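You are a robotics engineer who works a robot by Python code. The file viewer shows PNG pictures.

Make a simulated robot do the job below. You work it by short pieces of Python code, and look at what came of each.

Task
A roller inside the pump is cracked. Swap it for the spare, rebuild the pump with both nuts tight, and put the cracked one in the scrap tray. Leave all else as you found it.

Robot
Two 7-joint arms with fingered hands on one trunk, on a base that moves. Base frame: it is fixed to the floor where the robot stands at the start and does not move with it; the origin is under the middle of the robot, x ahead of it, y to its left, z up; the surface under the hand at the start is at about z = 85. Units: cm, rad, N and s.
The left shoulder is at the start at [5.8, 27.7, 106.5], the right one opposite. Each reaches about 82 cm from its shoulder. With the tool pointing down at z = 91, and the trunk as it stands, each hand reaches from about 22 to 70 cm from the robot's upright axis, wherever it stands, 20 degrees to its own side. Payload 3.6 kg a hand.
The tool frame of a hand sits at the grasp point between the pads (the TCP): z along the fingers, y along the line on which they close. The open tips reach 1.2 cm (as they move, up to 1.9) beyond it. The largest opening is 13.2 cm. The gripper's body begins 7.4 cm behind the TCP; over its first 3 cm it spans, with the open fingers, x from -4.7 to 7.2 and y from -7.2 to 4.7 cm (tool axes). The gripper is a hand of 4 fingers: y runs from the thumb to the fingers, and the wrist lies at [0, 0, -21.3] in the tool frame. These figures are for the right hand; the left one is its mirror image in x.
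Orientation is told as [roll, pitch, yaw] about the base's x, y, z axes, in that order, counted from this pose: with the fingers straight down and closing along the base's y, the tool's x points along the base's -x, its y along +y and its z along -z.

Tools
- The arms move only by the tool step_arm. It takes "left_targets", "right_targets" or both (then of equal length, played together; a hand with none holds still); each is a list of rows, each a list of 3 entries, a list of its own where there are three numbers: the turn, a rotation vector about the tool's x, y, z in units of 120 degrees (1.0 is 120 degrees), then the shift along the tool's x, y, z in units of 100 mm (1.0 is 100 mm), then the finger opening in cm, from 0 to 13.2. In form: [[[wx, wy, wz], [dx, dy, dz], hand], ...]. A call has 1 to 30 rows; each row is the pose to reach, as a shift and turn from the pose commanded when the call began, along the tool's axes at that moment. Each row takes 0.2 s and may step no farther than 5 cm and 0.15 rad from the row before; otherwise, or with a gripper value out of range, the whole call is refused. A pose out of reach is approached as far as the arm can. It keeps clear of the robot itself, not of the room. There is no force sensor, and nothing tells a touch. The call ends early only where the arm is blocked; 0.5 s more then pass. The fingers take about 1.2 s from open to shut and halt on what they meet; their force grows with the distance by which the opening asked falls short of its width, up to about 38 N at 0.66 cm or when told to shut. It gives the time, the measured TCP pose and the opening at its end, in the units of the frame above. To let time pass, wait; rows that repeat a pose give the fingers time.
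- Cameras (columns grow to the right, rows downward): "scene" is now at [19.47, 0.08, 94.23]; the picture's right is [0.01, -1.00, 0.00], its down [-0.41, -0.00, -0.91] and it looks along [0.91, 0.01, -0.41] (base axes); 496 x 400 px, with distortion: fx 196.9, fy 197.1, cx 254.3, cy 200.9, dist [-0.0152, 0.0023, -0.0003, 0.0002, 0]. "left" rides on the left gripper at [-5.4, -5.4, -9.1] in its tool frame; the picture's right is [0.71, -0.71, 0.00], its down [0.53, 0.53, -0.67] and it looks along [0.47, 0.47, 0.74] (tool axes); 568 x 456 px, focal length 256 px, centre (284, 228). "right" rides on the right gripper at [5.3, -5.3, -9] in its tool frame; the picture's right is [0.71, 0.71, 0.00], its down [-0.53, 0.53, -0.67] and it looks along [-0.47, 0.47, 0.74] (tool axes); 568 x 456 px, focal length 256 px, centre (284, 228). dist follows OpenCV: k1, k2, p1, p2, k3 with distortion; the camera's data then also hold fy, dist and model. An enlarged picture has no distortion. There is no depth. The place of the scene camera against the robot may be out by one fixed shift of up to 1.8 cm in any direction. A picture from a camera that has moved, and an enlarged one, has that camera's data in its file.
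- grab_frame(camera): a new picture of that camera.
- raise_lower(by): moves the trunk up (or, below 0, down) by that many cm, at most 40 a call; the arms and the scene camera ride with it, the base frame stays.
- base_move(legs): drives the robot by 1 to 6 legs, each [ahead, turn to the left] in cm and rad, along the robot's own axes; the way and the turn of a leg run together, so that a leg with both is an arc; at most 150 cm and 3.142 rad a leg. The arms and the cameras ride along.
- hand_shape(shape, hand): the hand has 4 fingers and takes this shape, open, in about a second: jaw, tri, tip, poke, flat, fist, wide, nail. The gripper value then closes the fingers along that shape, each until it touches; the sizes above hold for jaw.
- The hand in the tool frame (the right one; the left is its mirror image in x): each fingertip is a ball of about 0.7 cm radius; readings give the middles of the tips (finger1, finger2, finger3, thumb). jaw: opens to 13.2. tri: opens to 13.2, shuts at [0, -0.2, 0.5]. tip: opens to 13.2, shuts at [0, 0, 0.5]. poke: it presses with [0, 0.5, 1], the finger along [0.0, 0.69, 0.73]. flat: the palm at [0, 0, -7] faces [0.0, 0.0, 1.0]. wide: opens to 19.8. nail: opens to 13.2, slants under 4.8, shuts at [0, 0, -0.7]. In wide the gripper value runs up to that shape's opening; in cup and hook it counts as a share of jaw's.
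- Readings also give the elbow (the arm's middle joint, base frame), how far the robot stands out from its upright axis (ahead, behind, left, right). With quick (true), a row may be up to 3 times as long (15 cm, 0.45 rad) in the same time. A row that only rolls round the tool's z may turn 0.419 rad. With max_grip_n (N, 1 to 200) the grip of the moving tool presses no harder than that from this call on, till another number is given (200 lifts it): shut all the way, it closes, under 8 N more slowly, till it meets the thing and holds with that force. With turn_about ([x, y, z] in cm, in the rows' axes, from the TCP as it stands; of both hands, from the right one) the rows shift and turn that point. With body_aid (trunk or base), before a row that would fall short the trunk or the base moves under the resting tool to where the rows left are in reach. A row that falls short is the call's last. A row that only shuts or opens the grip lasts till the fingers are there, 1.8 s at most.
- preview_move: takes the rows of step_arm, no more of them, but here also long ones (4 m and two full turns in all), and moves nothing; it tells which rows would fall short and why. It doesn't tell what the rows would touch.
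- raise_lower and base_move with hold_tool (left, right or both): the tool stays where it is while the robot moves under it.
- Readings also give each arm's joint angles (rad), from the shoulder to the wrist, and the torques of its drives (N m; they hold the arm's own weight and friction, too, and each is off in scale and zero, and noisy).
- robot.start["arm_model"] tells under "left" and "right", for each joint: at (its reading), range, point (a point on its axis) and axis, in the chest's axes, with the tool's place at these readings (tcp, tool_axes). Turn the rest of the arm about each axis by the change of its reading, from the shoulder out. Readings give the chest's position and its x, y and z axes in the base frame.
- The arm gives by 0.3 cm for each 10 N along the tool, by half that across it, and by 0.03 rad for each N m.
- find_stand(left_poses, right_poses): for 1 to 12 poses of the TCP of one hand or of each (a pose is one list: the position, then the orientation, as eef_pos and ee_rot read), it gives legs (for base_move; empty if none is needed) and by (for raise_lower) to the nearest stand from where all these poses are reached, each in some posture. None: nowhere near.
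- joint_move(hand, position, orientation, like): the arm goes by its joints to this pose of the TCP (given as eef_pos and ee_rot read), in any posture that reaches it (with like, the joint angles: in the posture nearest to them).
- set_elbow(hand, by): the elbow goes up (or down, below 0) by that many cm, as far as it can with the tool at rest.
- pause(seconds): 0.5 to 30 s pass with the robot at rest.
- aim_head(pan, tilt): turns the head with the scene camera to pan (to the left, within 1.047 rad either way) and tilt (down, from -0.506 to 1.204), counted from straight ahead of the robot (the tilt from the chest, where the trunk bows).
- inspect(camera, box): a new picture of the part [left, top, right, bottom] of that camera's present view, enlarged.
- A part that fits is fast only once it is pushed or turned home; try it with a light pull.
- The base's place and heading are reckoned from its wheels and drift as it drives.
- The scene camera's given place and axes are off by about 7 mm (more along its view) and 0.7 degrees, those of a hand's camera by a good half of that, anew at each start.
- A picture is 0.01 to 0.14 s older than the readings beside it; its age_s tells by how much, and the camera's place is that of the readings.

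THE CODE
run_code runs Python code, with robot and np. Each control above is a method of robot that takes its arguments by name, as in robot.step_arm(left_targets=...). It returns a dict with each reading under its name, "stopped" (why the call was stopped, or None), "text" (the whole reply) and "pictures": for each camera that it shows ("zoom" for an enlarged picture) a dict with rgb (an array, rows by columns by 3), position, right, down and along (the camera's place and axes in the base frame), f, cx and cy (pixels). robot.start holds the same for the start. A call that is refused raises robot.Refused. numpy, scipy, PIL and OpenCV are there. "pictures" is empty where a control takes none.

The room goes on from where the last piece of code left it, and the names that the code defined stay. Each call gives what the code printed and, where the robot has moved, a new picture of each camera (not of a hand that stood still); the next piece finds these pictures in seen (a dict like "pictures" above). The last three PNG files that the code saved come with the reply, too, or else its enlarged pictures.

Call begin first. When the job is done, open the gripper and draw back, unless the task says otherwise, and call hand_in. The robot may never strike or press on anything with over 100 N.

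Request:
begin()

```text
The code runs in /workdir/runs/start0.
time: 0.0
left_eef_pos: [42.02, 27.85, 104.71]
left_ee_rot: [0.001, 0.002, -0.001]
left_width: 13.22
left_shape: jaw
left_fingertips: [[-7.32, -0.03, 0.59], [0.0, 7.31, 0.58], [7.31, -0.03, 0.45], [0.0, -7.34, 0.51]]
left_joint angles: [1.543, 1.197, -0.782, 1.841, -1.246, 2.011, -0.48]
left_joint torques: [12.31, 2.41, 6.13, -1.73, -0.08, -0.05, -0.03]
left_elbow: [27.63, 49.3, 113.17]
right_eef_pos: [50.57, -14.58, 101.86]
right_ee_rot: [-0.002, 0.001, 0.0]
right_width: 13.18
right_shape: jaw
right_fingertips: [[7.12, 0.1, 0.48], [0.04, 7.24, 0.51], [-7.21, -0.02, 0.5], [0.03, -7.25, 0.51]]
right_joint angles: [1.637, 0.7, -0.859, 1.41, 1.607, -2.011, -0.494]
right_joint torques: [15.35, 4.01, 4.96, -1.31, 0.09, -0.07, -0.23]
right_elbow: [35.6, -35.91, 111.12]
trunk travel left (down, up): [-32.5, 35.1]
robot x, y, heading: [-0.07, -0.05, 0.002]
stands out: [58.7, 25.0, 56.6, 43.7]
chest position: [1.67, -0.0, 104.77]
chest axes: [[0.9969, 0.0, -0.0789], [0.0, 1.0, 0.0], [0.0789, 0.0, 0.9969]]
head pan, tilt: [0.007, 0.424]
at 0 s; pictures: scene, right, left
```

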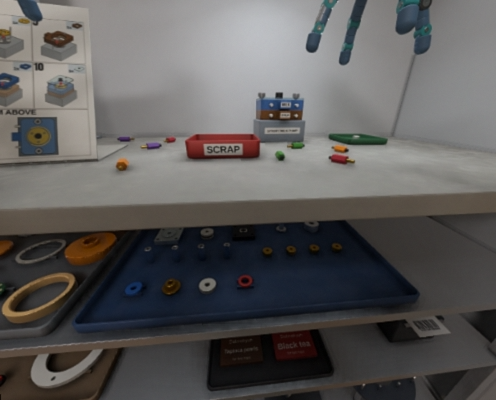

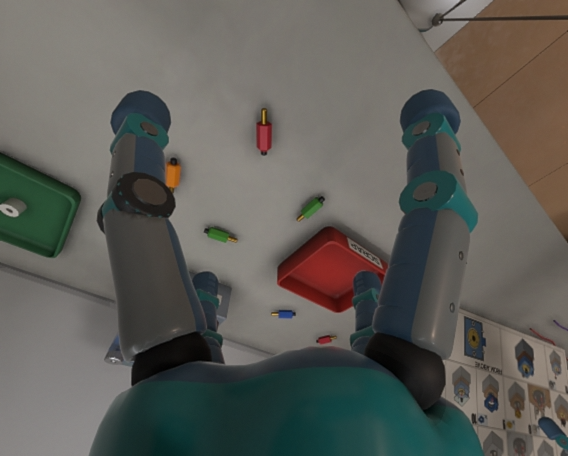

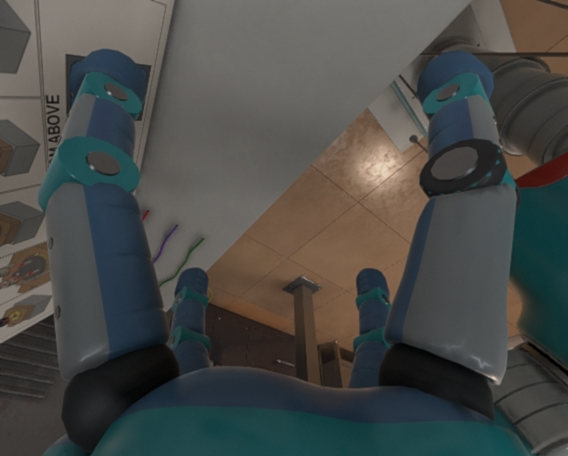

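```python
print(robot.start.keys())
print(robot.start["arm_model"])
r=robot.inspect(camera="scene", box=[235,80,325,155])
print(r['text'])
from PIL import Image
Image.fromarray(r['pictures']['zoom']['rgb']).save('a.png')
r=robot.inspect(camera="scene", box=[0,0,130,170])
Image.fromarray(r['pictures']['zoom']['rgb']).save('b.png')
r=robot.inspect(camera="scene", box=[300,110,400,180])
Image.fromarray(r['pictures']['zoom']['rgb']).save('c.png')
```

```text
dict_keys(['stopped', 'text', 'time', 'left_eef_pos', 'left_ee_rot', 'left_width', 'left_shape', 'left_fingertips', 'left_joint angles', 'left_joint torques', 'left_elbow', 'right_eef_pos', 'right_ee_rot', 'right_width', 'right_shape', 'right_fingertips', 'right_joint angles', 'right_joint torques', 'right_elbow', 'trunk travel left (down, up)', 'robot x, y, heading', 'stands out', 'chest position', 'chest axes', 'head pan, tilt', 'pictures', 'arm_model'])
{'left': {'at': [1.54322, 1.19677, -0.78121, 1.84062, -1.24547, 2.01079, -0.47909], 'range': [[-1.15192, 2.96706], [-0.40143, 2.56563], [-2.56563, 2.56563], [0.03491, 2.51327], [-2.86234, 2.86234], [-2.00713, 2.00713], [-3.00197, 3.00197]], 'point': [[1.88, 21.46, 0.14], [3.89, 27.68, 2.01], [9.72, 34.71, 4.03], [25.01, 49.3, 10.28], [30.72, 43.53, 15.52], [38.21, 27.81, 24.48], [38.64, 27.81, 19.0]], 'axis': [[0.0003, -0.9553, -0.2955], [0.0266, -0.2954, 0.955], [-0.6237, -0.7515, -0.2151], [0.536, -0.2109, -0.8175], [-0.3822, 0.8028, -0.4577], [0.8846, 0.461, 0.07], [-0.079, 0.0001, 0.9969]], 'slides': [False, False, False, False, False, False, False], 'tcp': [39.89, 27.81, 3.26], 'tool_axes': [[-0.9969, 0.0, -0.079], [0.0, 1.0, -0.0001], [0.079, -0.0001, -0.9969]]}, 'right': {'at': [1.6366, 0.69918, -0.85818, 1.41023, 1.60675, -2.01079, -0.4941], 'range': [[-1.15192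, 2.96706], [-0.40143, 2.56563], [-2.56563, 2.56563], [0.03491, 2.51327], [-2.86234, 2.86234], [-2.00713, 2.00713], [-3.00197, 3.00197]], 'point': [[1.88, -21.46, 0.14], [3.88, -27.63, 2.19], [12.49, -30.94, 3.82], [33.29, -36.13, 8.88], [39.45, -30.21, 13.4], [47.16, -14.6, 22.37], [47.59, -14.6, 16.89]], 'axis': [[-0.0003, -0.9553, 0.2955], [0.0668, -0.2949, -0.9532], [0.9192, -0.3534, 0.1737], [-0.3042, -0.3573, 0.8831], [0.3937, 0.797, 0.4581], [0.8778, -0.4738, 0.07], [0.0792, -0.0006, -0.9969]], 'slides': [False, False, False, False, False, False, False], 'tcp': [48.84, -14.61, 1.15], 'tool_axes': [[-0.9969, -0.0005, -0.0792], [-0.0004, 1.0, -0.0006], [0.0792, -0.0006, -0.9969]]}}
5.21 times; it has an f, cx and cy of its own
at 0 s; pictures: a.png, b.png, c.png
```

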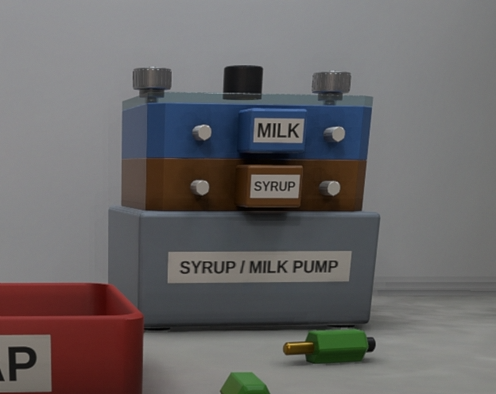

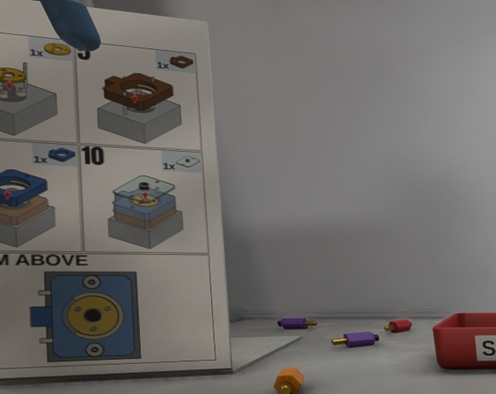

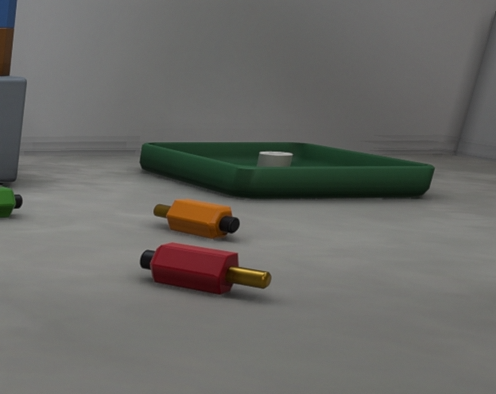

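```python
def save(r,name,cam=None):
    p=r['pictures']
    if cam is None: cam=list(p.keys())[0]
    Image.fromarray(p[cam]['rgb']).save(name)
r=robot.aim_head(pan=0.0,tilt=-0.3); print(r['text'])
r=robot.grab_frame(camera='scene'); save(r,'a.png')
r=robot.aim_head(pan=-0.8,tilt=0.0)
r=robot.grab_frame(camera='scene'); save(r,'b.png')
r=robot.aim_head(pan=0.9,tilt=0.0)
r=robot.grab_frame(camera='scene'); save(r,'c.png')
print({k:v for k,v in r['pictures']['scene'].items() if k!='rgb'})
```

```text
time: 1.3
left_eef_pos: [42.03, 27.86, 104.74]
left_ee_rot: [0.001, 0.002, -0.001]
left_width: 13.22
left_shape: jaw
left_fingertips: [[-7.32, -0.03, 0.59], [0.0, 7.31, 0.58], [7.31, -0.03, 0.45], [0.0, -7.34, 0.51]]
left_joint angles: [1.543, 1.196, -0.782, 1.84, -1.244, 2.012, -0.48]
left_joint torques: [12.53, 2.31, 6.01, -1.64, -0.08, -0.02, -0.01]
left_elbow: [27.63, 49.3, 113.17]
right_eef_pos: [50.58, -14.59, 101.84]
right_ee_rot: [-0.002, 0.003, 0.0]
right_width: 13.18
right_shape: jaw
right_fingertips: [[7.12, 0.1, 0.48], [0.04, 7.24, 0.51], [-7.21, -0.02, 0.5], [0.03, -7.25, 0.51]]
right_joint angles: [1.637, 0.698, -0.859, 1.408, 1.607, -2.011, -0.494]
right_joint torques: [15.7, 4.57, 5.06, -1.25, 0.11, -0.05, -0.3]
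right_elbow: [35.6, -35.91, 111.12]
trunk travel left (down, up): [-32.5, 35.1]
robot x, y, heading: [-0.07, -0.05, 0.002]
stands out: [58.7, 25.0, 56.6, 43.7]
chest position: [1.67, -0.0, 104.77]
chest axes: [[0.9969, 0.0, -0.0789], [0.0, 1.0, 0.0], [0.0789, 0.0, 0.9969]]
head pan, tilt: [0.0, 0.0]
cut short: leg 1
{'position': array([15.1 ,  9.09, 99.24]), 'right': array([ 0.782 , -0.6233, -0.0008]), 'down': array([-8.e-04,  3.e-04, -1.e+00]), 'along': array([ 6.233e-01,  7.820e-01, -3.000e-04]), 'f': 196.9, 'cx': 254.3, 'cy': 200.9, 'fy': 197.1, 'dist': array([-0.0152,  0.0023, -0.0003,  0.0002,  0.    ]), 'model': 'radial', 'age_s': 0.033}
at 5 s; pictures: scene, a.png, b.png, c.png
```

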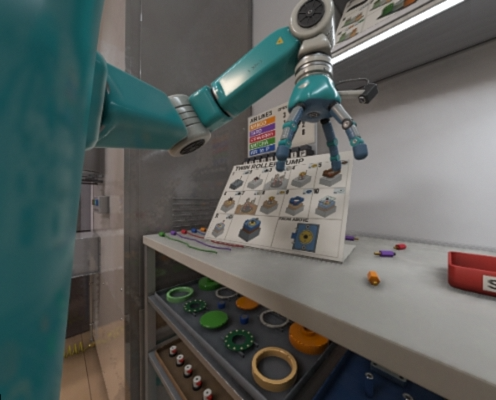

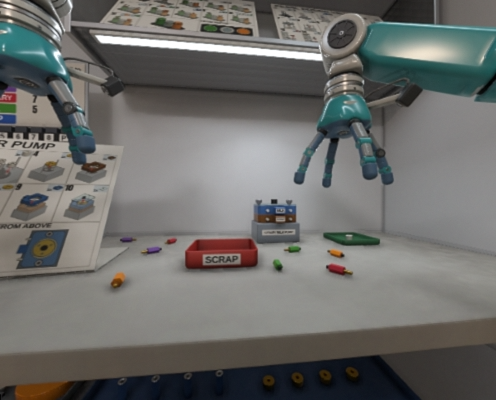

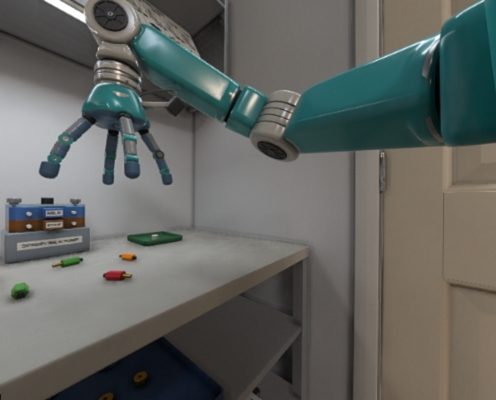

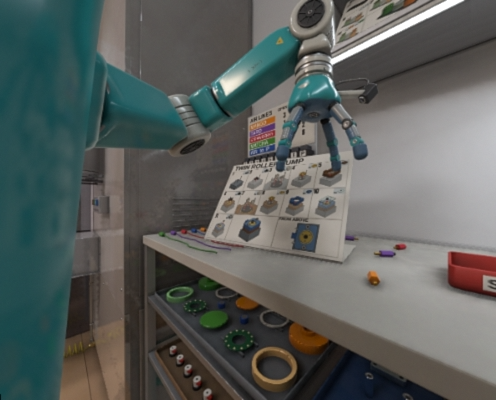

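```python
def zoom(cam,box,name,scale=2):
    r=robot.inspect(camera=cam, box=[int(round(b)) for b in box])
    p=r['pictures']['zoom']
    im=Image.fromarray(p['rgb'])
    if scale!=1: im=im.resize((int(im.width*scale),int(im.height*scale)),Image.LANCZOS)
    im.save(name)
    return p
p=zoom('scene',[200,145,360,270],'a.png')
p=zoom('scene',[215,155,298,222],'b.png')
p=zoom('scene',[275,155,358,222],'c.png')
```

```text
at 5 s; pictures: a.png, b.png, c.png
```

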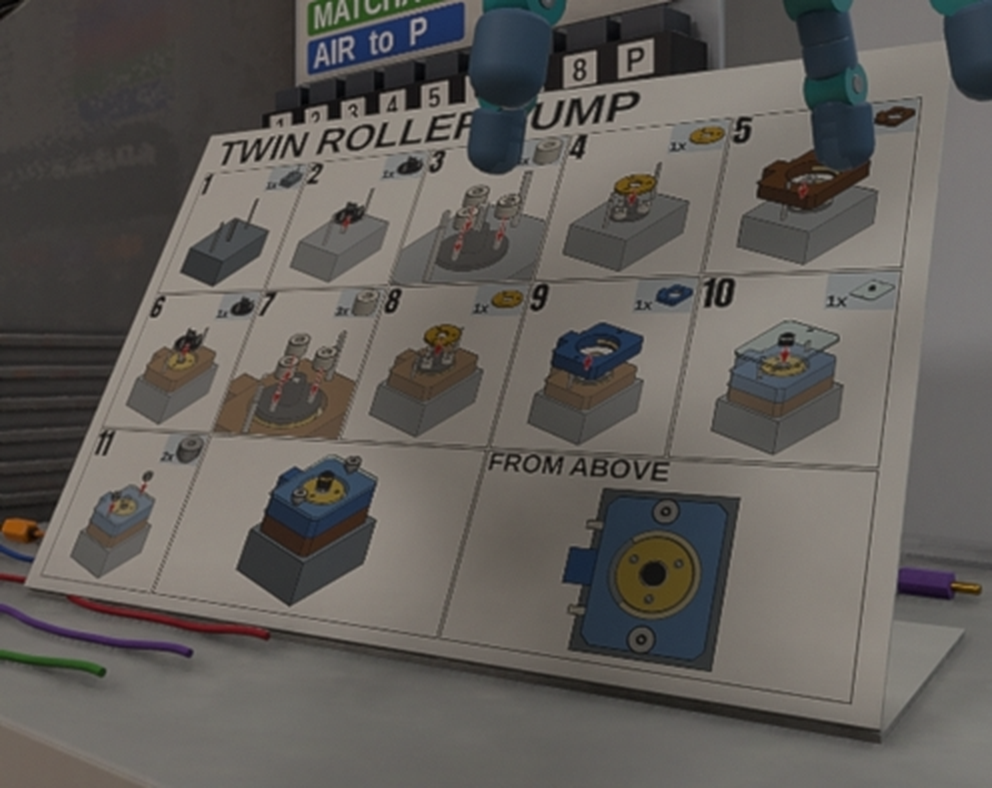

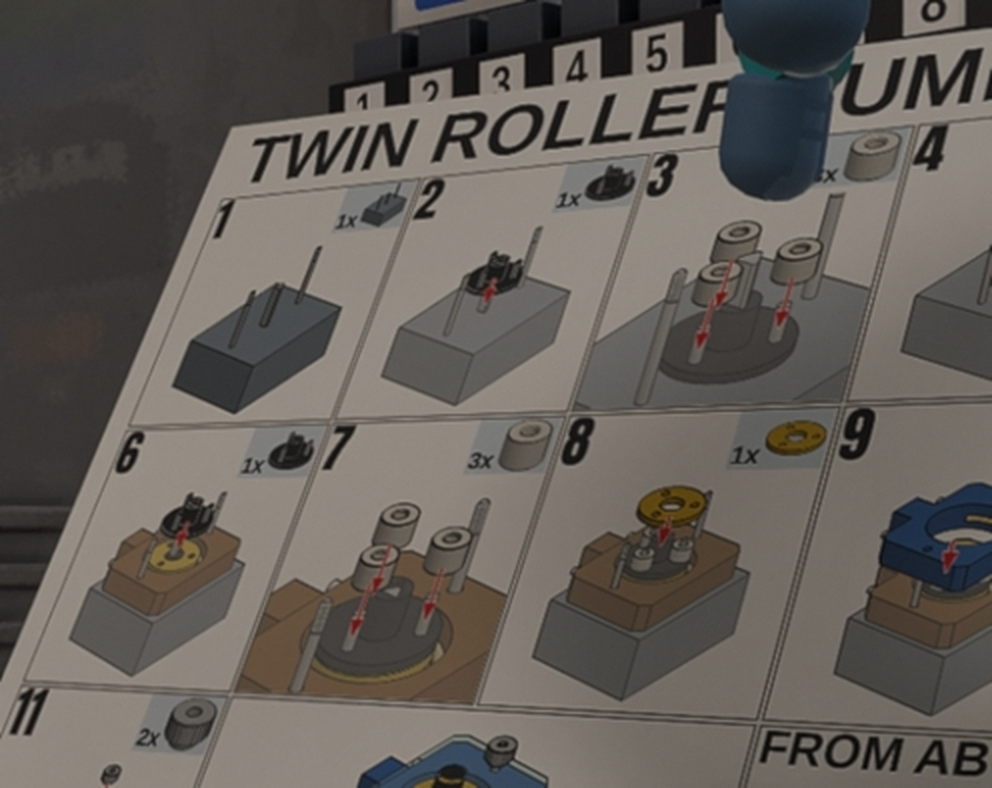

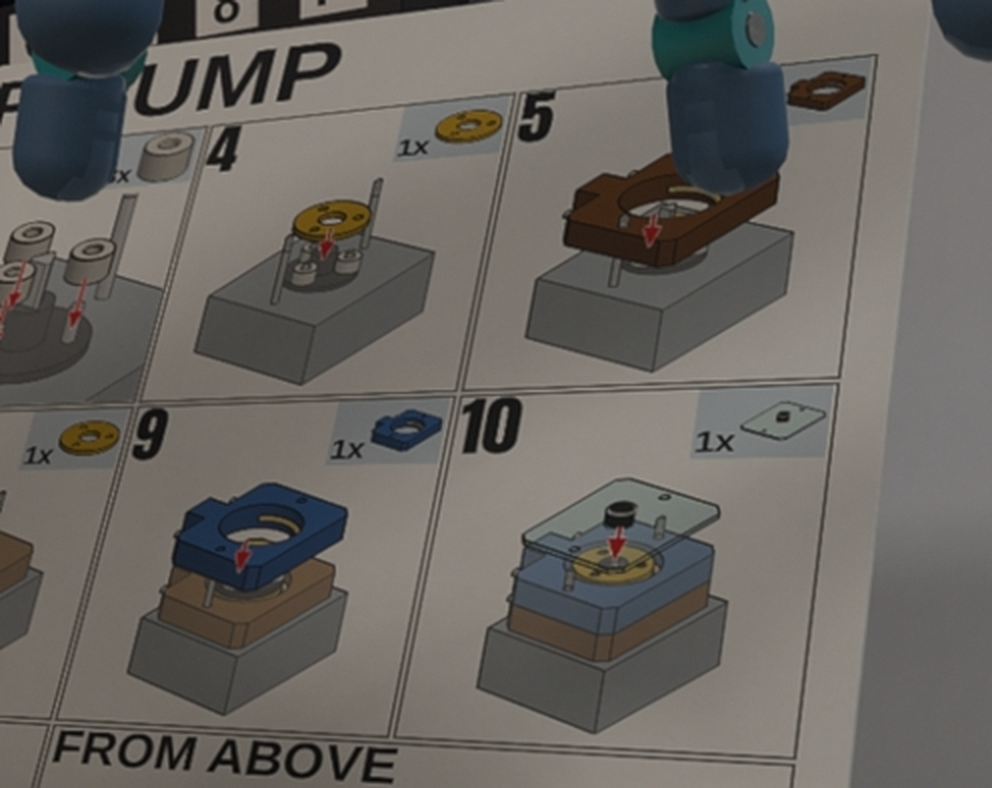

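```python
import cv2, pickle
from scipy.spatial.transform import Rotation as Rot
np.set_printoptions(precision=3, suppress=True, linewidth=160)
R0=np.diag([-1.,1.,-1.])
def rpy2R(rpy): return Rot.from_euler('xyz',rpy).as_matrix()@R0
def R2rpy(R): return Rot.from_matrix(R@R0.T).as_euler('xyz')
def ray(p,u,v):
    fx=p['f']; fy=p.get('fy',fx)
    if 'dist' in p and p['dist'] is not None and np.any(p['dist']):
        K=np.array([[fx,0,p['cx']],[0,fy,p['cy']],[0,0,1]])
        x,y=cv2.undistortPoints(np.array([[[u,v]]],float),K,np.array(p['dist'],float))[0,0]
    else:
        x=(u-p['cx'])/fx; y=(v-p['cy'])/fy
    d=np.array(p['along'])+x*np.array(p['right'])+y*np.array(p['down'])
    return np.array(p['position'],float), d/np.linalg.norm(d)
def onz(p,u,v,z):
    o,d=ray(p,u,v); return o+d*(z-o[2])/d[2]
def proj(p,X):
    X=np.atleast_2d(np.array(X,float))-np.array(p['position'])
    x=X@np.array(p['right']); y=X@np.array(p['down']); z=X@np.array(p['along'])
    x=x/z;y=y/z
    if 'dist' in p and p['dist'] is not None and np.any(p['dist']):
        k1,k2,p1,p2,k3=p['dist']; r2=x*x+y*y; s=1+k1*r2+k2*r2**2+k3*r2**3
        x,y=x*s+2*p1*x*y+p2*(r2+2*x*x), y*s+p1*(r2+2*y*y)+2*p2*x*y
    return np.stack([p['f']*x+p['cx'],p.get('fy',p['f'])*y+p['cy']],1)
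def tri(obs):
    A=np.zeros((3,3));b=np.zeros(3);rs=[]
    for p,u,v in obs:
        o,d=ray(p,u,v);M=np.eye(3)-np.outer(d,d);A+=M;b+=M@o;rs.append((o,M))
    X=np.linalg.solve(A,b)
    return X,[round(float(np.linalg.norm(M@(X-o))),3) for o,M in rs]
S0=robot.start['pictures']['scene']; RC0=robot.start['pictures']['right']
print(onz(S0,280,141,85), onz(S0,250,205,85))
print('red plug',tri([(S0,341,159),(RC0,264,136)]))
print('green',tri([(S0,296,146),(RC0,219,234)]))
print('spare',tri([(S0,357,138),(RC0,11,208)]))
robot.aim_head(pan=0,tilt=0.0)
S1=robot.grab_frame(camera='scene')['pictures']['scene']
r=robot.raise_lower(by=15,hold_tool='both'); print(r['text'])
S2=robot.grab_frame(camera='scene')['pictures']['scene']
def sv(p,name,scale=2):
    im=Image.fromarray(p['rgb'] if isinstance(p,dict) else p)
    if scale!=1: im=im.resize((int(im.width*scale),int(im.height*scale)),Image.LANCZOS)
    im.save(name)
sv(S1,'a.png');sv(S2,'b.png')
print(S1['position'],S2['position'],S1['along'],S2['along'])
```

```text
[90.365 -8.385 85.   ] [38.781  0.675 85.   ]
red plug (array([ 53.496, -14.529,  86.896]), [0.166, 0.166])
green (array([67.43 , -9.66 , 86.739]), [0.183, 0.183])
spare (array([ 80.016, -29.588,  87.37 ]), [0.242, 0.242])
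time: 9.5
left_eef_pos: [41.86, 27.82, 104.56]
left_ee_rot: [0.001, 0.004, -0.001]
left_width: 13.22
left_shape: jaw
left_fingertips: [[-7.32, -0.03, 0.59], [0.0, 7.31, 0.58], [7.31, -0.03, 0.45], [0.0, -7.34, 0.51]]
left_joint angles: [1.19, 1.168, -0.915, 1.977, -1.515, 1.728, -0.517]
left_joint torques: [13.01, 3.84, 6.9, -0.69, 0.02, 0.06, 0.01]
left_elbow: [24.96, 51.08, 121.29]
right_eef_pos: [50.61, -14.65, 101.76]
right_ee_rot: [-0.002, 0.003, 0.0]
right_width: 13.18
right_shape: jaw
right_fingertips: [[7.12, 0.1, 0.48], [0.04, 7.24, 0.51], [-7.21, -0.02, 0.5], [0.03, -7.25, 0.51]]
right_joint angles: [1.326, 0.654, -0.99, 1.485, 1.424, -1.765, -0.527]
right_joint torques: [16.72, 4.31, 5.62, -0.43, 0.21, -0.13, -0.25]
right_elbow: [33.9, -37.56, 118.37]
trunk travel left (down, up): [-47.5, 20.1]
robot x, y, heading: [-0.07, -0.05, 0.002]
stands out: [58.7, 25.0, 57.9, 44.9]
chest position: [0.33, -0.1, 120.02]
chest axes: [[0.9999, 0.0, -0.0153], [0.0, 1.0, 0.0], [0.0153, 0.0, 0.9999]]
head pan, tilt: [0.002, 0.0]
[19.47  0.02 99.23] [ 19.28   0.02 114.86] [ 1.     0.002 -0.001] [ 1.     0.001 -0.001]
at 9 s; pictures: scene, a.png, b.png
```

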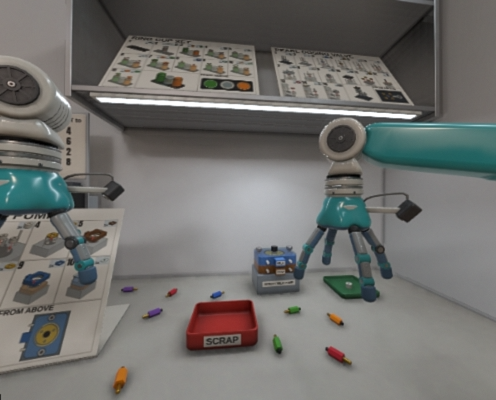

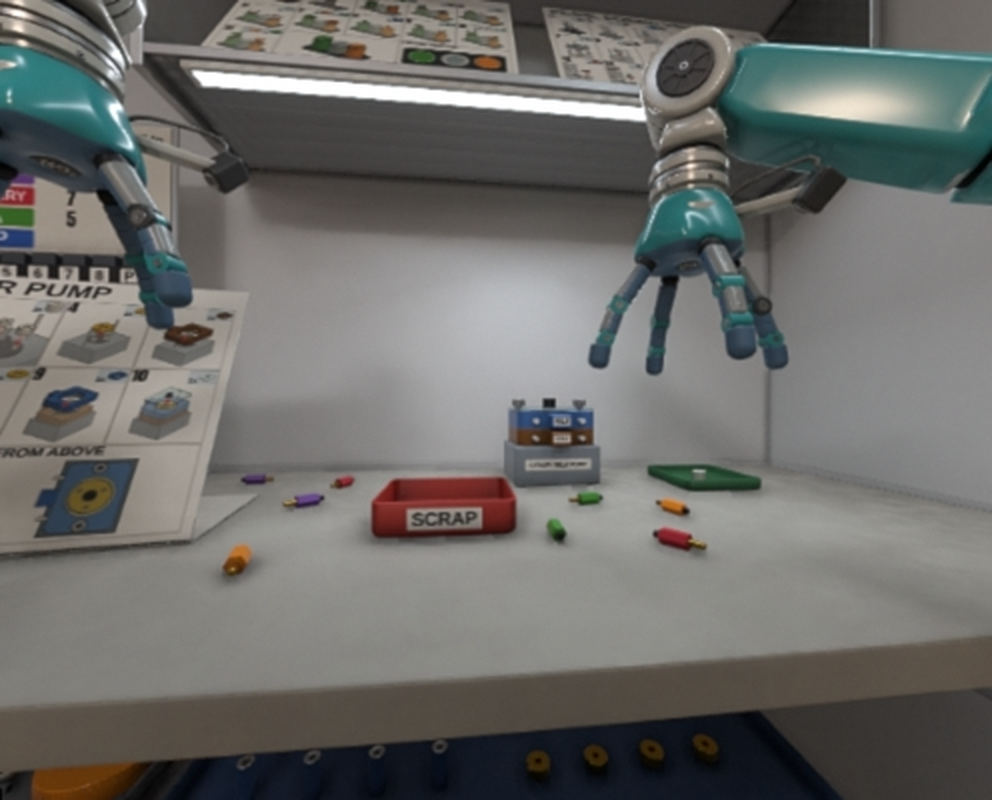

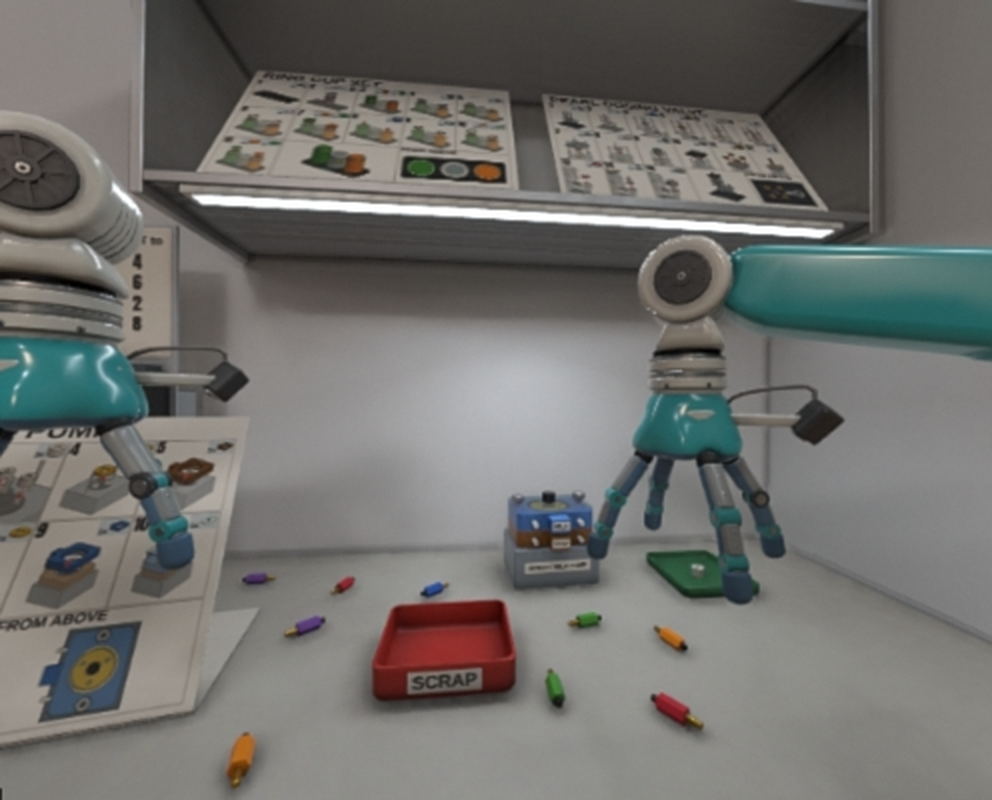

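```python
def t2(n,a,b): print(n,*tri([(S1,a[0]/2,a[1]/2),(S2,b[0]/2,b[1]/2)]))
t2('knob',(549,403),(548,497))
t2('nutL',(518,403),(517,497))
t2('nutR',(580,403),(579,497))
t2('base FL',(513,486),(513,587))
t2('base FR',(598,483),(598,582))
t2('spare',(699,472),(698,567))
t2('scrap FL',(374,504),(374,668))
t2('scrap FR',(515,500),(514,660))
t2('scrap BR',(505,478),(503,602))
t2('lampL',(191,70),(193,196))
t2('shelf L corner',(145,54),(145,181))
t2('shelf back L',(248,168),(248,257))
t2('sheet corner top',(248,293),(248,417))
t2('sheet corner bot',(192,542),(193,712))
t2('sheet foot',(258,493),(259,608))
t2('corner R',(769,462),(769,538))
t2('orange',(236,560),(241,755))
t2('red',(674,540),(672,708))
t2('green',(555,529),(555,686))
t2('green2',(589,498),(587,620))
t2('orange2',(673,507),(671,637))
p=zoom('scene',[235,232,318,298],'a.png')
p=zoom('scene',[305,250,388,316],'b.png')
```

```text
knob [84.758 -6.513 98.986] [0.066, 0.066]
nutL [84.762 -1.363 98.986] [0.077, 0.077]
nutR [ 84.744 -11.662  98.985] [0.055, 0.055]
base FL [79.759 -0.567 86.297] [0.004, 0.004]
base FR [ 81.01  -13.917  86.491] [0.042, 0.042]
spare [ 83.546 -30.963  87.732] [0.002, 0.002]
scrap FL [56.284 12.776 89.617] [0.066, 0.066]
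scrap FR [57.267 -0.493 89.776] [0.045, 0.045]
scrap BR [68.516  0.669 89.708] [0.126, 0.126]
lampL [ 67.801  39.633 140.516] [0.106, 0.106]
shelf L corner [ 67.075  44.946 142.019] [0.002, 0.002]
shelf back L [ 88.     46.003 140.274] [0.002, 0.002]
sheet corner top [ 68.733  33.019 112.903] [0.041, 0.041]
sheet corner bot [54.677 28.86  86.496] [0.09, 0.09]
sheet foot [72.037 33.873 86.92 ] [0.037, 0.037]
corner R [ 99.679 -53.293  86.838] [0.09, 0.09]
orange [49.889 21.307 86.872] [0.04, 0.04]
red [ 55.198 -14.991  86.625] [0.001, 0.001]
green [57.857 -4.479 86.79 ] [0.026, 0.026]
green2 [69.162 -9.978 87.055] [0.085, 0.085]
orange2 [ 65.972 -19.346  86.748] [0.034, 0.034]
at 9 s; pictures: a.png, b.png
```

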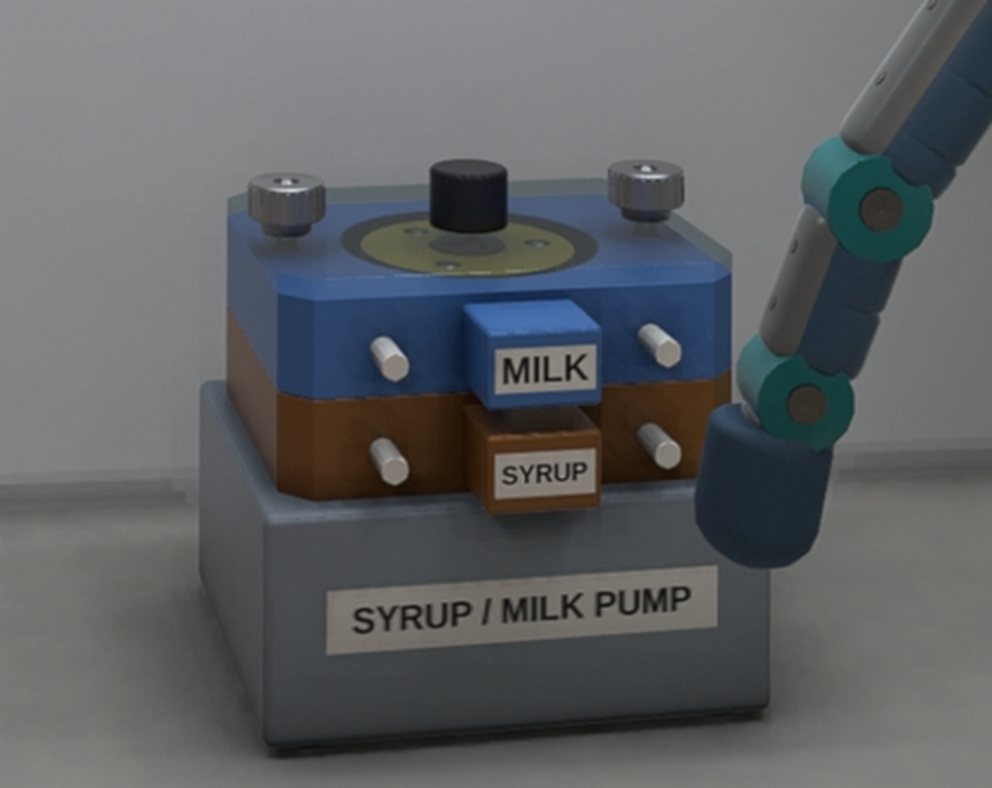

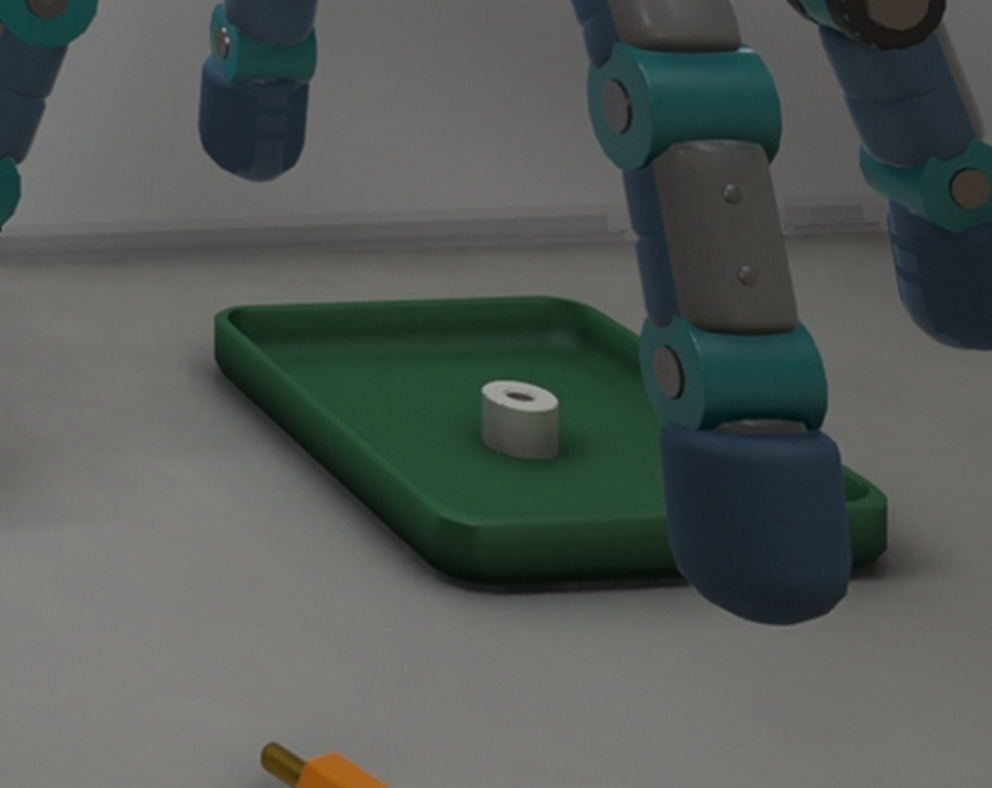

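```python
for yaw in [0,0.8,1.57,-0.8]:
    try:
        r=robot.find_stand(right_poses=[[84.7,-6.5,98,0,0,yaw],[84.7,-11.7,98,0,0,yaw],[84.7,-1.4,98,0,0,yaw],[84.7,-6.5,106,0,0,yaw],[83.5,-31,87,0,0,yaw],[62,6,93,0,0,yaw]])
        print(yaw,r['text'])
    except Exception as e: print(e)
robot.aim_head(pan=0,tilt=1.2)
S3=robot.grab_frame(camera='scene')['pictures']['scene']; sv(S3,'a.png')
print({k:v for k,v in S3.items() if k!='rgb'})
```

```text
0 legs: [[0.0, -1.107], [16.77, 0.0], [0.0, 2.677]]
by: 0.0
0.8 legs: [[0.0, -1.107], [16.77, 0.0], [0.0, 2.677]]
by: 0.0
1.57 legs: [[0.0, -1.107], [16.77, 0.0], [0.0, 2.677]]
by: 0.0
-0.8 legs: [[0.0, -1.107], [16.77, 0.0], [0.0, 2.677]]
by: 0.0
{'position': array([ 14.18,   0.01, 102.43]), 'right': array([ 0.001, -1.   ,  0.   ]), 'down': array([-0.933, -0.001, -0.361]), 'along': array([ 0.361,  0.001, -0.933]), 'f': 196.9, 'cx': 254.3, 'cy': 200.9, 'fy': 197.1, 'dist': array([-0.015,  0.002, -0.   ,  0.   ,  0.   ]), 'model': 'radial', 'age_s': 0.048}
at 11 s; pictures: scene, a.png
```

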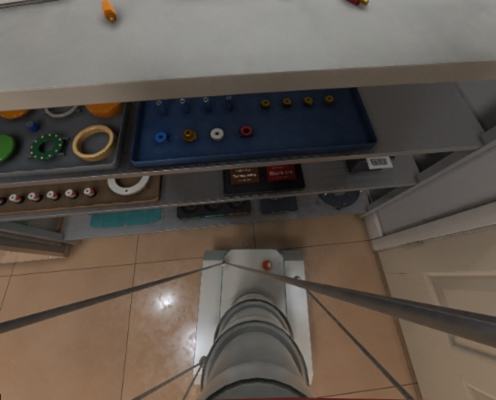

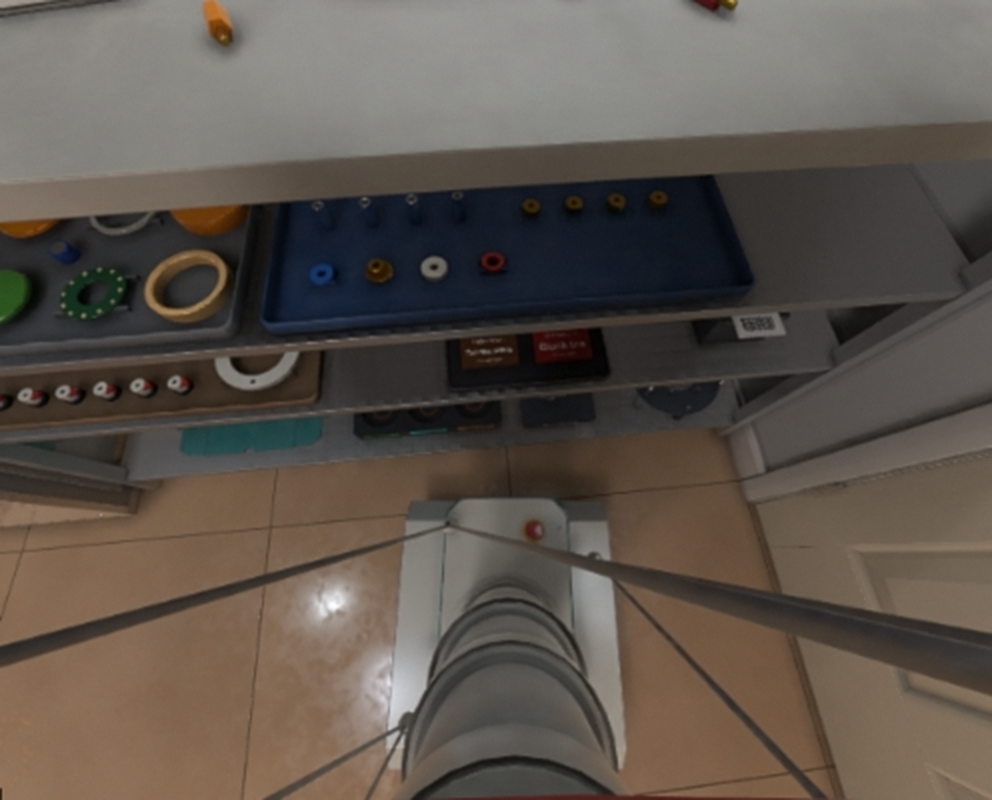

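```python
print('bench edge',onz(S3,0,91,86),onz(S3,250,73,86),onz(S3,495,61,86))
print('low shelf',onz(S3,68,240,10),onz(S3,360,213,10), 'floor R', onz(S3,375,250,0), onz(S3,415,390,0))
robot.aim_head(pan=1.047,tilt=0.8)
S4=robot.grab_frame(camera='scene')['pictures']['scene']; sv(S4,'a.png')
robot.aim_head(pan=-1.047,tilt=0.8)
S5=robot.grab_frame(camera='scene')['pictures']['scene']; sv(S5,'b.png')
L0=robot.grab_frame(camera='left')['pictures']['left']; sv(L0,'c.png')
```

```text
bench edge [34.282 29.872 86.   ] [37.016  0.561 86.   ] [ 39.575 -30.489  86.   ]
low shelf [29.96  88.186 10.   ] [ 43.592 -52.116  10.   ] floor R [ 26.959 -61.714   0.   ] [-29.706 -66.312   0.   ]
at 15 s; pictures: scene, a.png, b.png, c.png
```

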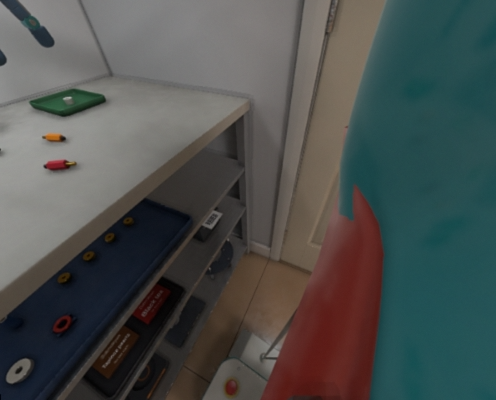

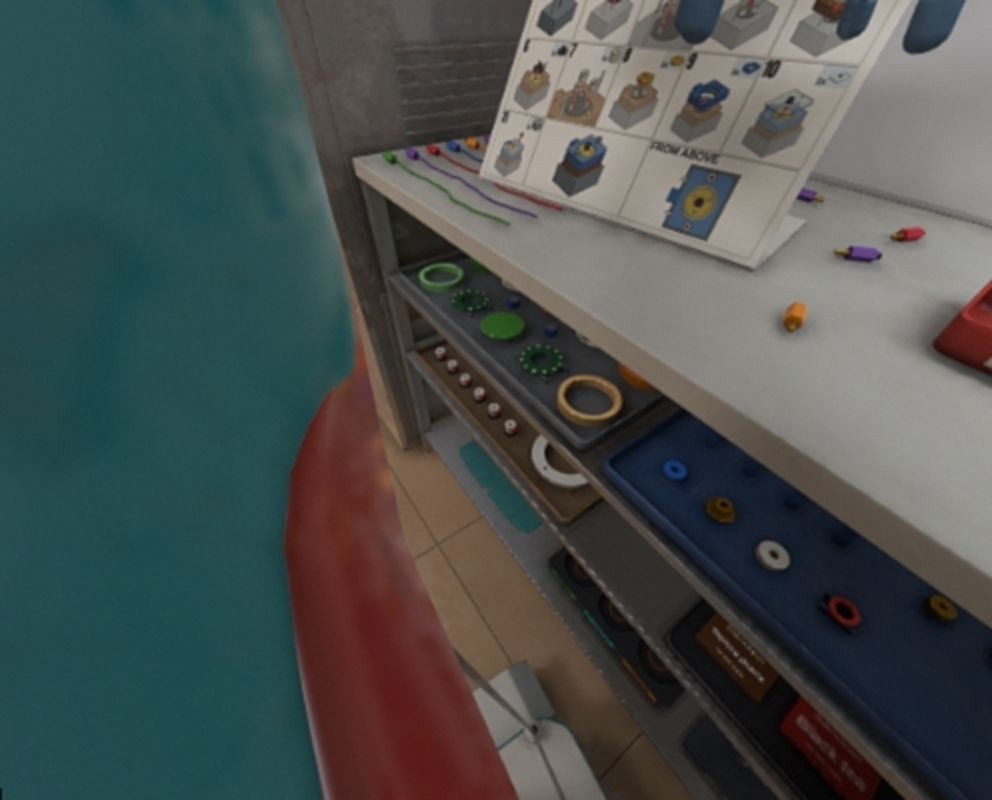

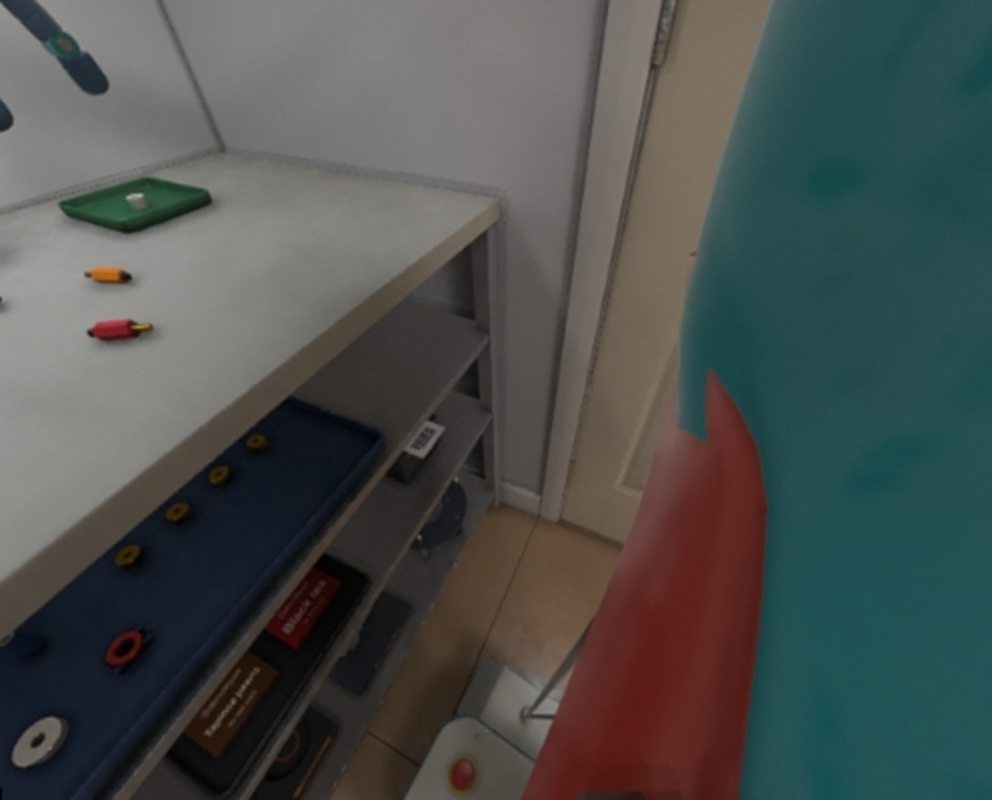

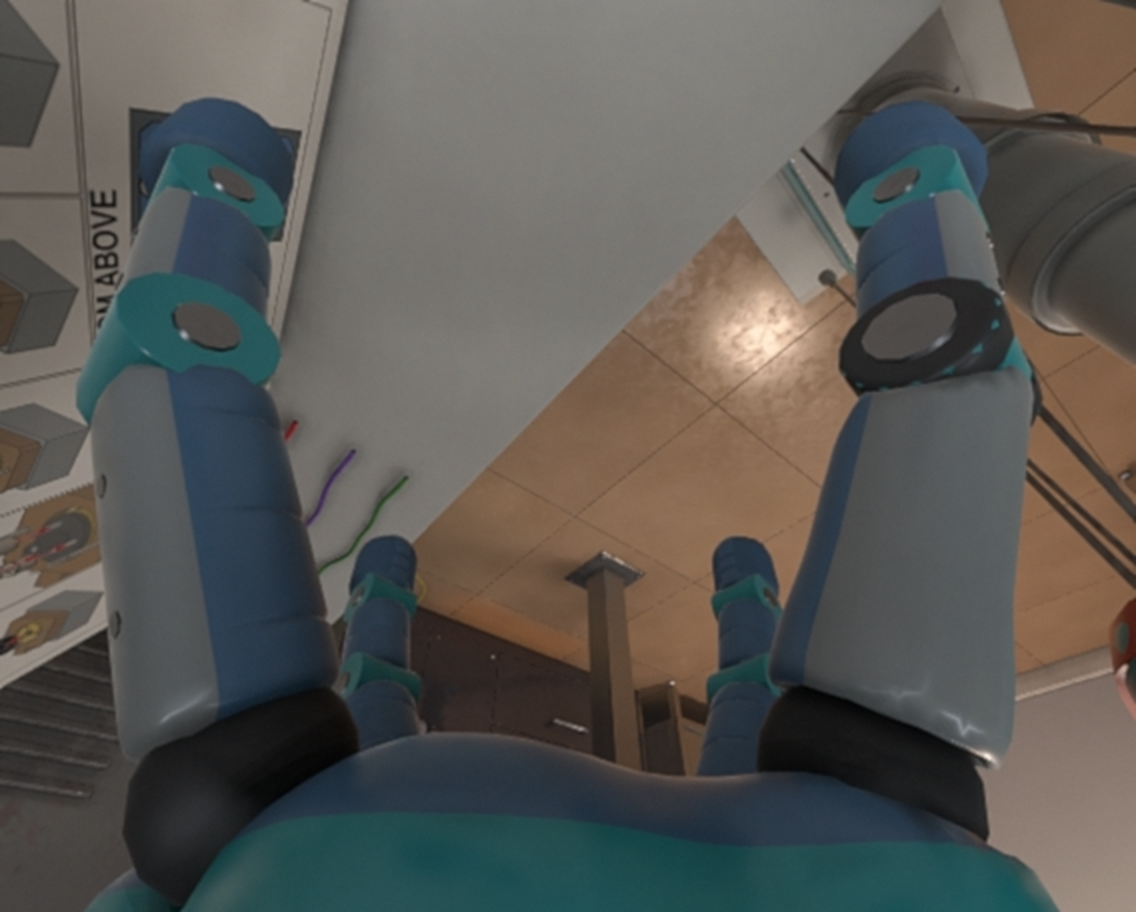

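```python
print('post',onz(L0,303,285,0),'wall',onz(L0,510,346,0),onz(L0,555,333,0),'cab',onz(L0,215,305,0),onz(L0,290,335,0))
print('sheet BL',onz(S4,241,88,86),'BR',onz(S4,378,133,86))
print('right wall',onz(S5,250,98,86),onz(S5,110,76,86))
AM=robot.start['arm_model']['right']
def fk(q,AM=AM):
    R=np.eye(3);t=np.zeros(3);pts=[];axs=[]
    for i in range(7):
        a=np.array(AM['axis'][i]);p=np.array(AM['point'][i])
        pts.append(R@p+t);axs.append(R@a)
        Ri=Rot.from_rotvec(a/np.linalg.norm(a)*(q[i]-AM['at'][i])).as_matrix()
        t=R@(p-Ri@p)+t;R=R@Ri
    return R@np.array(AM['tcp'])+t, R@np.array(AM['tool_axes']).T, pts, axs
from scipy.optimize import least_squares
def ik(P,R,q0,w=0.05):
    lo,hi=np.array(AM['range']).T
    def f(q):
        p,Rr,_,_=fk(q); return np.r_[p-P,30*Rot.from_matrix(Rr@R.T).as_rotvec(),w*(q-q0)]
    s=least_squares(f,np.clip(q0,lo+1e-3,hi-1e-3),bounds=(lo,hi)); return s.x,np.linalg.norm(s.fun[:6])
q0=np.array([1.326, 0.654, -0.99, 1.485, 1.424, -1.765, -0.527])
for (bx,by,h,cz) in [(5,-20,1.4,120),(8,-16,1.55,120),(8,-16,1.55,128)]:
    Rc=Rot.from_euler('z',h).as_matrix(); c=np.array([bx,by,cz])
    for P in [(84.7,-6.5,98),(84.7,-6.5,107),(83.5,-31,87),(62,6,92),(65,-35,88)]:
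        q,e=ik(Rc.T@(np.array(P)-c),Rc.T@rpy2R([0,0,0]),q0)
        print((bx,by,h,cz),P,q,round(e,2),'elbow',Rc@fk(q)[2][3]+c)
```

```text
post [-76.056 125.049   0.   ] wall [-306.062   45.711    0.   ] [-304.445    7.038    0.   ] cab [-45.368 194.5     0.   ] [-127.317  188.189   -0.   ]
sheet BL [43.331 70.427 86.   ] BR [54.773 29.396 86.   ]
right wall [ 43.606 -59.858  86.   ] [101.178 -54.323  86.   ]
(5, -20, 1.4, 120) (84.7, -6.5, 98) [ 0.799  1.864 -1.383  1.144  2.115 -1.202 -0.786] 0.0 elbow [ 63.546 -24.105 128.251]
(5, -20, 1.4, 120) (84.7, -6.5, 107) [ 1.023  1.936 -1.358  1.111  2.011 -1.453 -0.77 ] 0.0 elbow [ 62.806 -25.312 130.423]
(5, -20, 1.4, 120) (83.5, -31, 87) [ 1.131  1.992 -2.566  1.253  2.862 -0.677 -1.581] 0.89 elbow [ 62.34  -29.216 129.226]
(5, -20, 1.4, 120) (62, 6, 92) [ 0.807  1.702 -1.181  1.865  1.638 -1.136  0.195] 0.0 elbow [ 64.224 -20.269 125.237]
(5, -20, 1.4, 120) (65, -35, 88) [-0.07   2.218 -1.737  2.07   0.892  0.255  0.401] 0.0 elbow [ 59.38  -27.564 136.691]
(8, -16, 1.55, 120) (84.7, -6.5, 98) [ 1.246  2.243 -2.012  1.426  2.125 -1.065 -0.827] 0.0 elbow [ 63.93  -22.229 131.897]
(8, -16, 1.55, 120) (84.7, -6.5, 107) [ 1.39   2.352 -1.79   1.399  1.959 -1.413 -0.771] 0.0 elbow [ 62.826 -25.142 131.722]
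(8, -16, 1.55, 120) (83.5, -31, 87) [ 0.079  1.875 -2.195  1.296  0.769  0.788  0.772] 0.0 elbow [ 66.775 -16.713 127.103]
(8, -16, 1.55, 120) (62, 6, 92) [ 0.923  2.056 -1.57   2.176  1.617 -0.869  0.281] 0.0 elbow [ 65.337 -16.015 131.78 ]
(8, -16, 1.55, 120) (65, -35, 88) [ 0.325  2.082 -2.566  2.008  1.318  0.571 -0.141] 0.0 elbow [ 64.488 -18.579 133.119]
(8, -16, 1.55, 128) (84.7, -6.5, 98) [ 0.867  2.035 -2.005  1.383  2.472 -0.755 -1.003] 0.0 elbow [ 65.677 -16.489 138.682]
(8, -16, 1.55, 128) (84.7, -6.5, 107) [ 1.268  2.262 -1.991  1.427  2.099 -1.105 -0.816] 0.0 elbow [ 63.747 -22.744 139.902]
(8, -16, 1.55, 128) (83.5, -31, 87) [-0.049  1.651 -2.081  1.137  0.887  0.746  0.755] 0.0 elbow [ 67.526 -17.333 128.185]
(8, -16, 1.55, 128) (62, 6, 92) [ 0.674  1.861 -1.51   2.068  1.438 -0.704  0.413] 0.0 elbow [ 66.716 -11.959 135.491]
(8, -16, 1.55, 128) (65, -35, 88) [ 0.251  1.712 -2.566  1.879 -1.452 -0.748  2.864] 0.0 elbow [ 67.496 -15.614 130.639]
at 15 s; pictures: none, as the robot has not moved
```

```python
ST={}
def upd(r):
    for k,v in r.items():
        if k not in('pictures','text'): ST[k]=v
    return r
def brief(r=None):
    r=ST if r is None else r
    print('t',r['time'],'pos',r['right_eef_pos'],'rot',r['right_ee_rot'],'w',r['right_width'],'stop',r['stopped'])
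    print('   q',r['right_joint angles'],'elbow',r['right_elbow'],'base',r['robot x, y, heading'])
robot.aim_head(pan=0,tilt=0.3)
r=upd(robot.base_move(legs=[[0,0.8]])); brief()
r=upd(robot.base_move(legs=[[0,0.6]],hold_tool='right')); brief(); print(r['text'])
robot.aim_head(pan=-1.0,tilt=1.1)
```

```text
t 19.5 pos [49.17, 21.79, 101.95] rot [0.001, 0.002, 0.762] w 13.18 stop None
   q [1.33, 0.651, -0.99, 1.485, 1.424, -1.768, -0.524] elbow [53.12, -6.43, 118.0] base [2.52, -2.76, 0.76]
t 25.6 pos [49.39, 21.82, 101.87] rot [-0.007, 0.002, 0.753] w 13.18 stop None
   q [0.785, 1.557, -0.689, 2.246, 1.651, -1.566, -0.073] elbow [65.45, -2.38, 123.47] base [5.9, -2.77, 1.347]
time: 25.6
left_eef_pos: [-15.61, 44.72, 104.87]
left_ee_rot: [-0.002, 0.001, 1.352]
left_width: 13.22
left_shape: jaw
left_fingertips: [[-7.32, -0.03, 0.59], [0.0, 7.31, 0.58], [7.31, -0.03, 0.45], [0.0, -7.34, 0.51]]
left_joint angles: [1.136, 1.253, -0.892, 1.969, -1.511, 1.703, -0.616]
left_joint torques: [11.48, 4.91, 6.99, -0.54, 0.03, -0.08, -0.06]
left_elbow: [-40.6, 30.85, 122.11]
right_eef_pos: [49.39, 21.82, 101.87]
right_ee_rot: [-0.007, 0.002, 0.753]
right_width: 13.18
right_shape: jaw
right_fingertips: [[7.12, 0.1, 0.48], [0.04, 7.24, 0.51], [-7.21, -0.02, 0.5], [0.03, -7.25, 0.51]]
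right_joint angles: [0.785, 1.557, -0.689, 2.246, 1.651, -1.566, -0.073]
right_joint torques: [8.88, 7.05, 5.14, -1.6, 0.14, -0.05, -0.27]
right_elbow: [65.45, -2.38, 123.47]
trunk travel left (down, up): [-48.2, 19.4]
robot x, y, heading: [5.9, -2.77, 1.347]
stands out: [50.0, 25.9, 59.8, 64.6]
chest position: [5.92, -2.65, 120.39]
chest axes: [[0.2161, 0.9763, -0.0141], [-0.9764, 0.2161, 0.0], [0.0031, 0.0138, 0.9999]]
head pan, tilt: [0.0, 0.3]
at 27 s; pictures: scene, right, left
```

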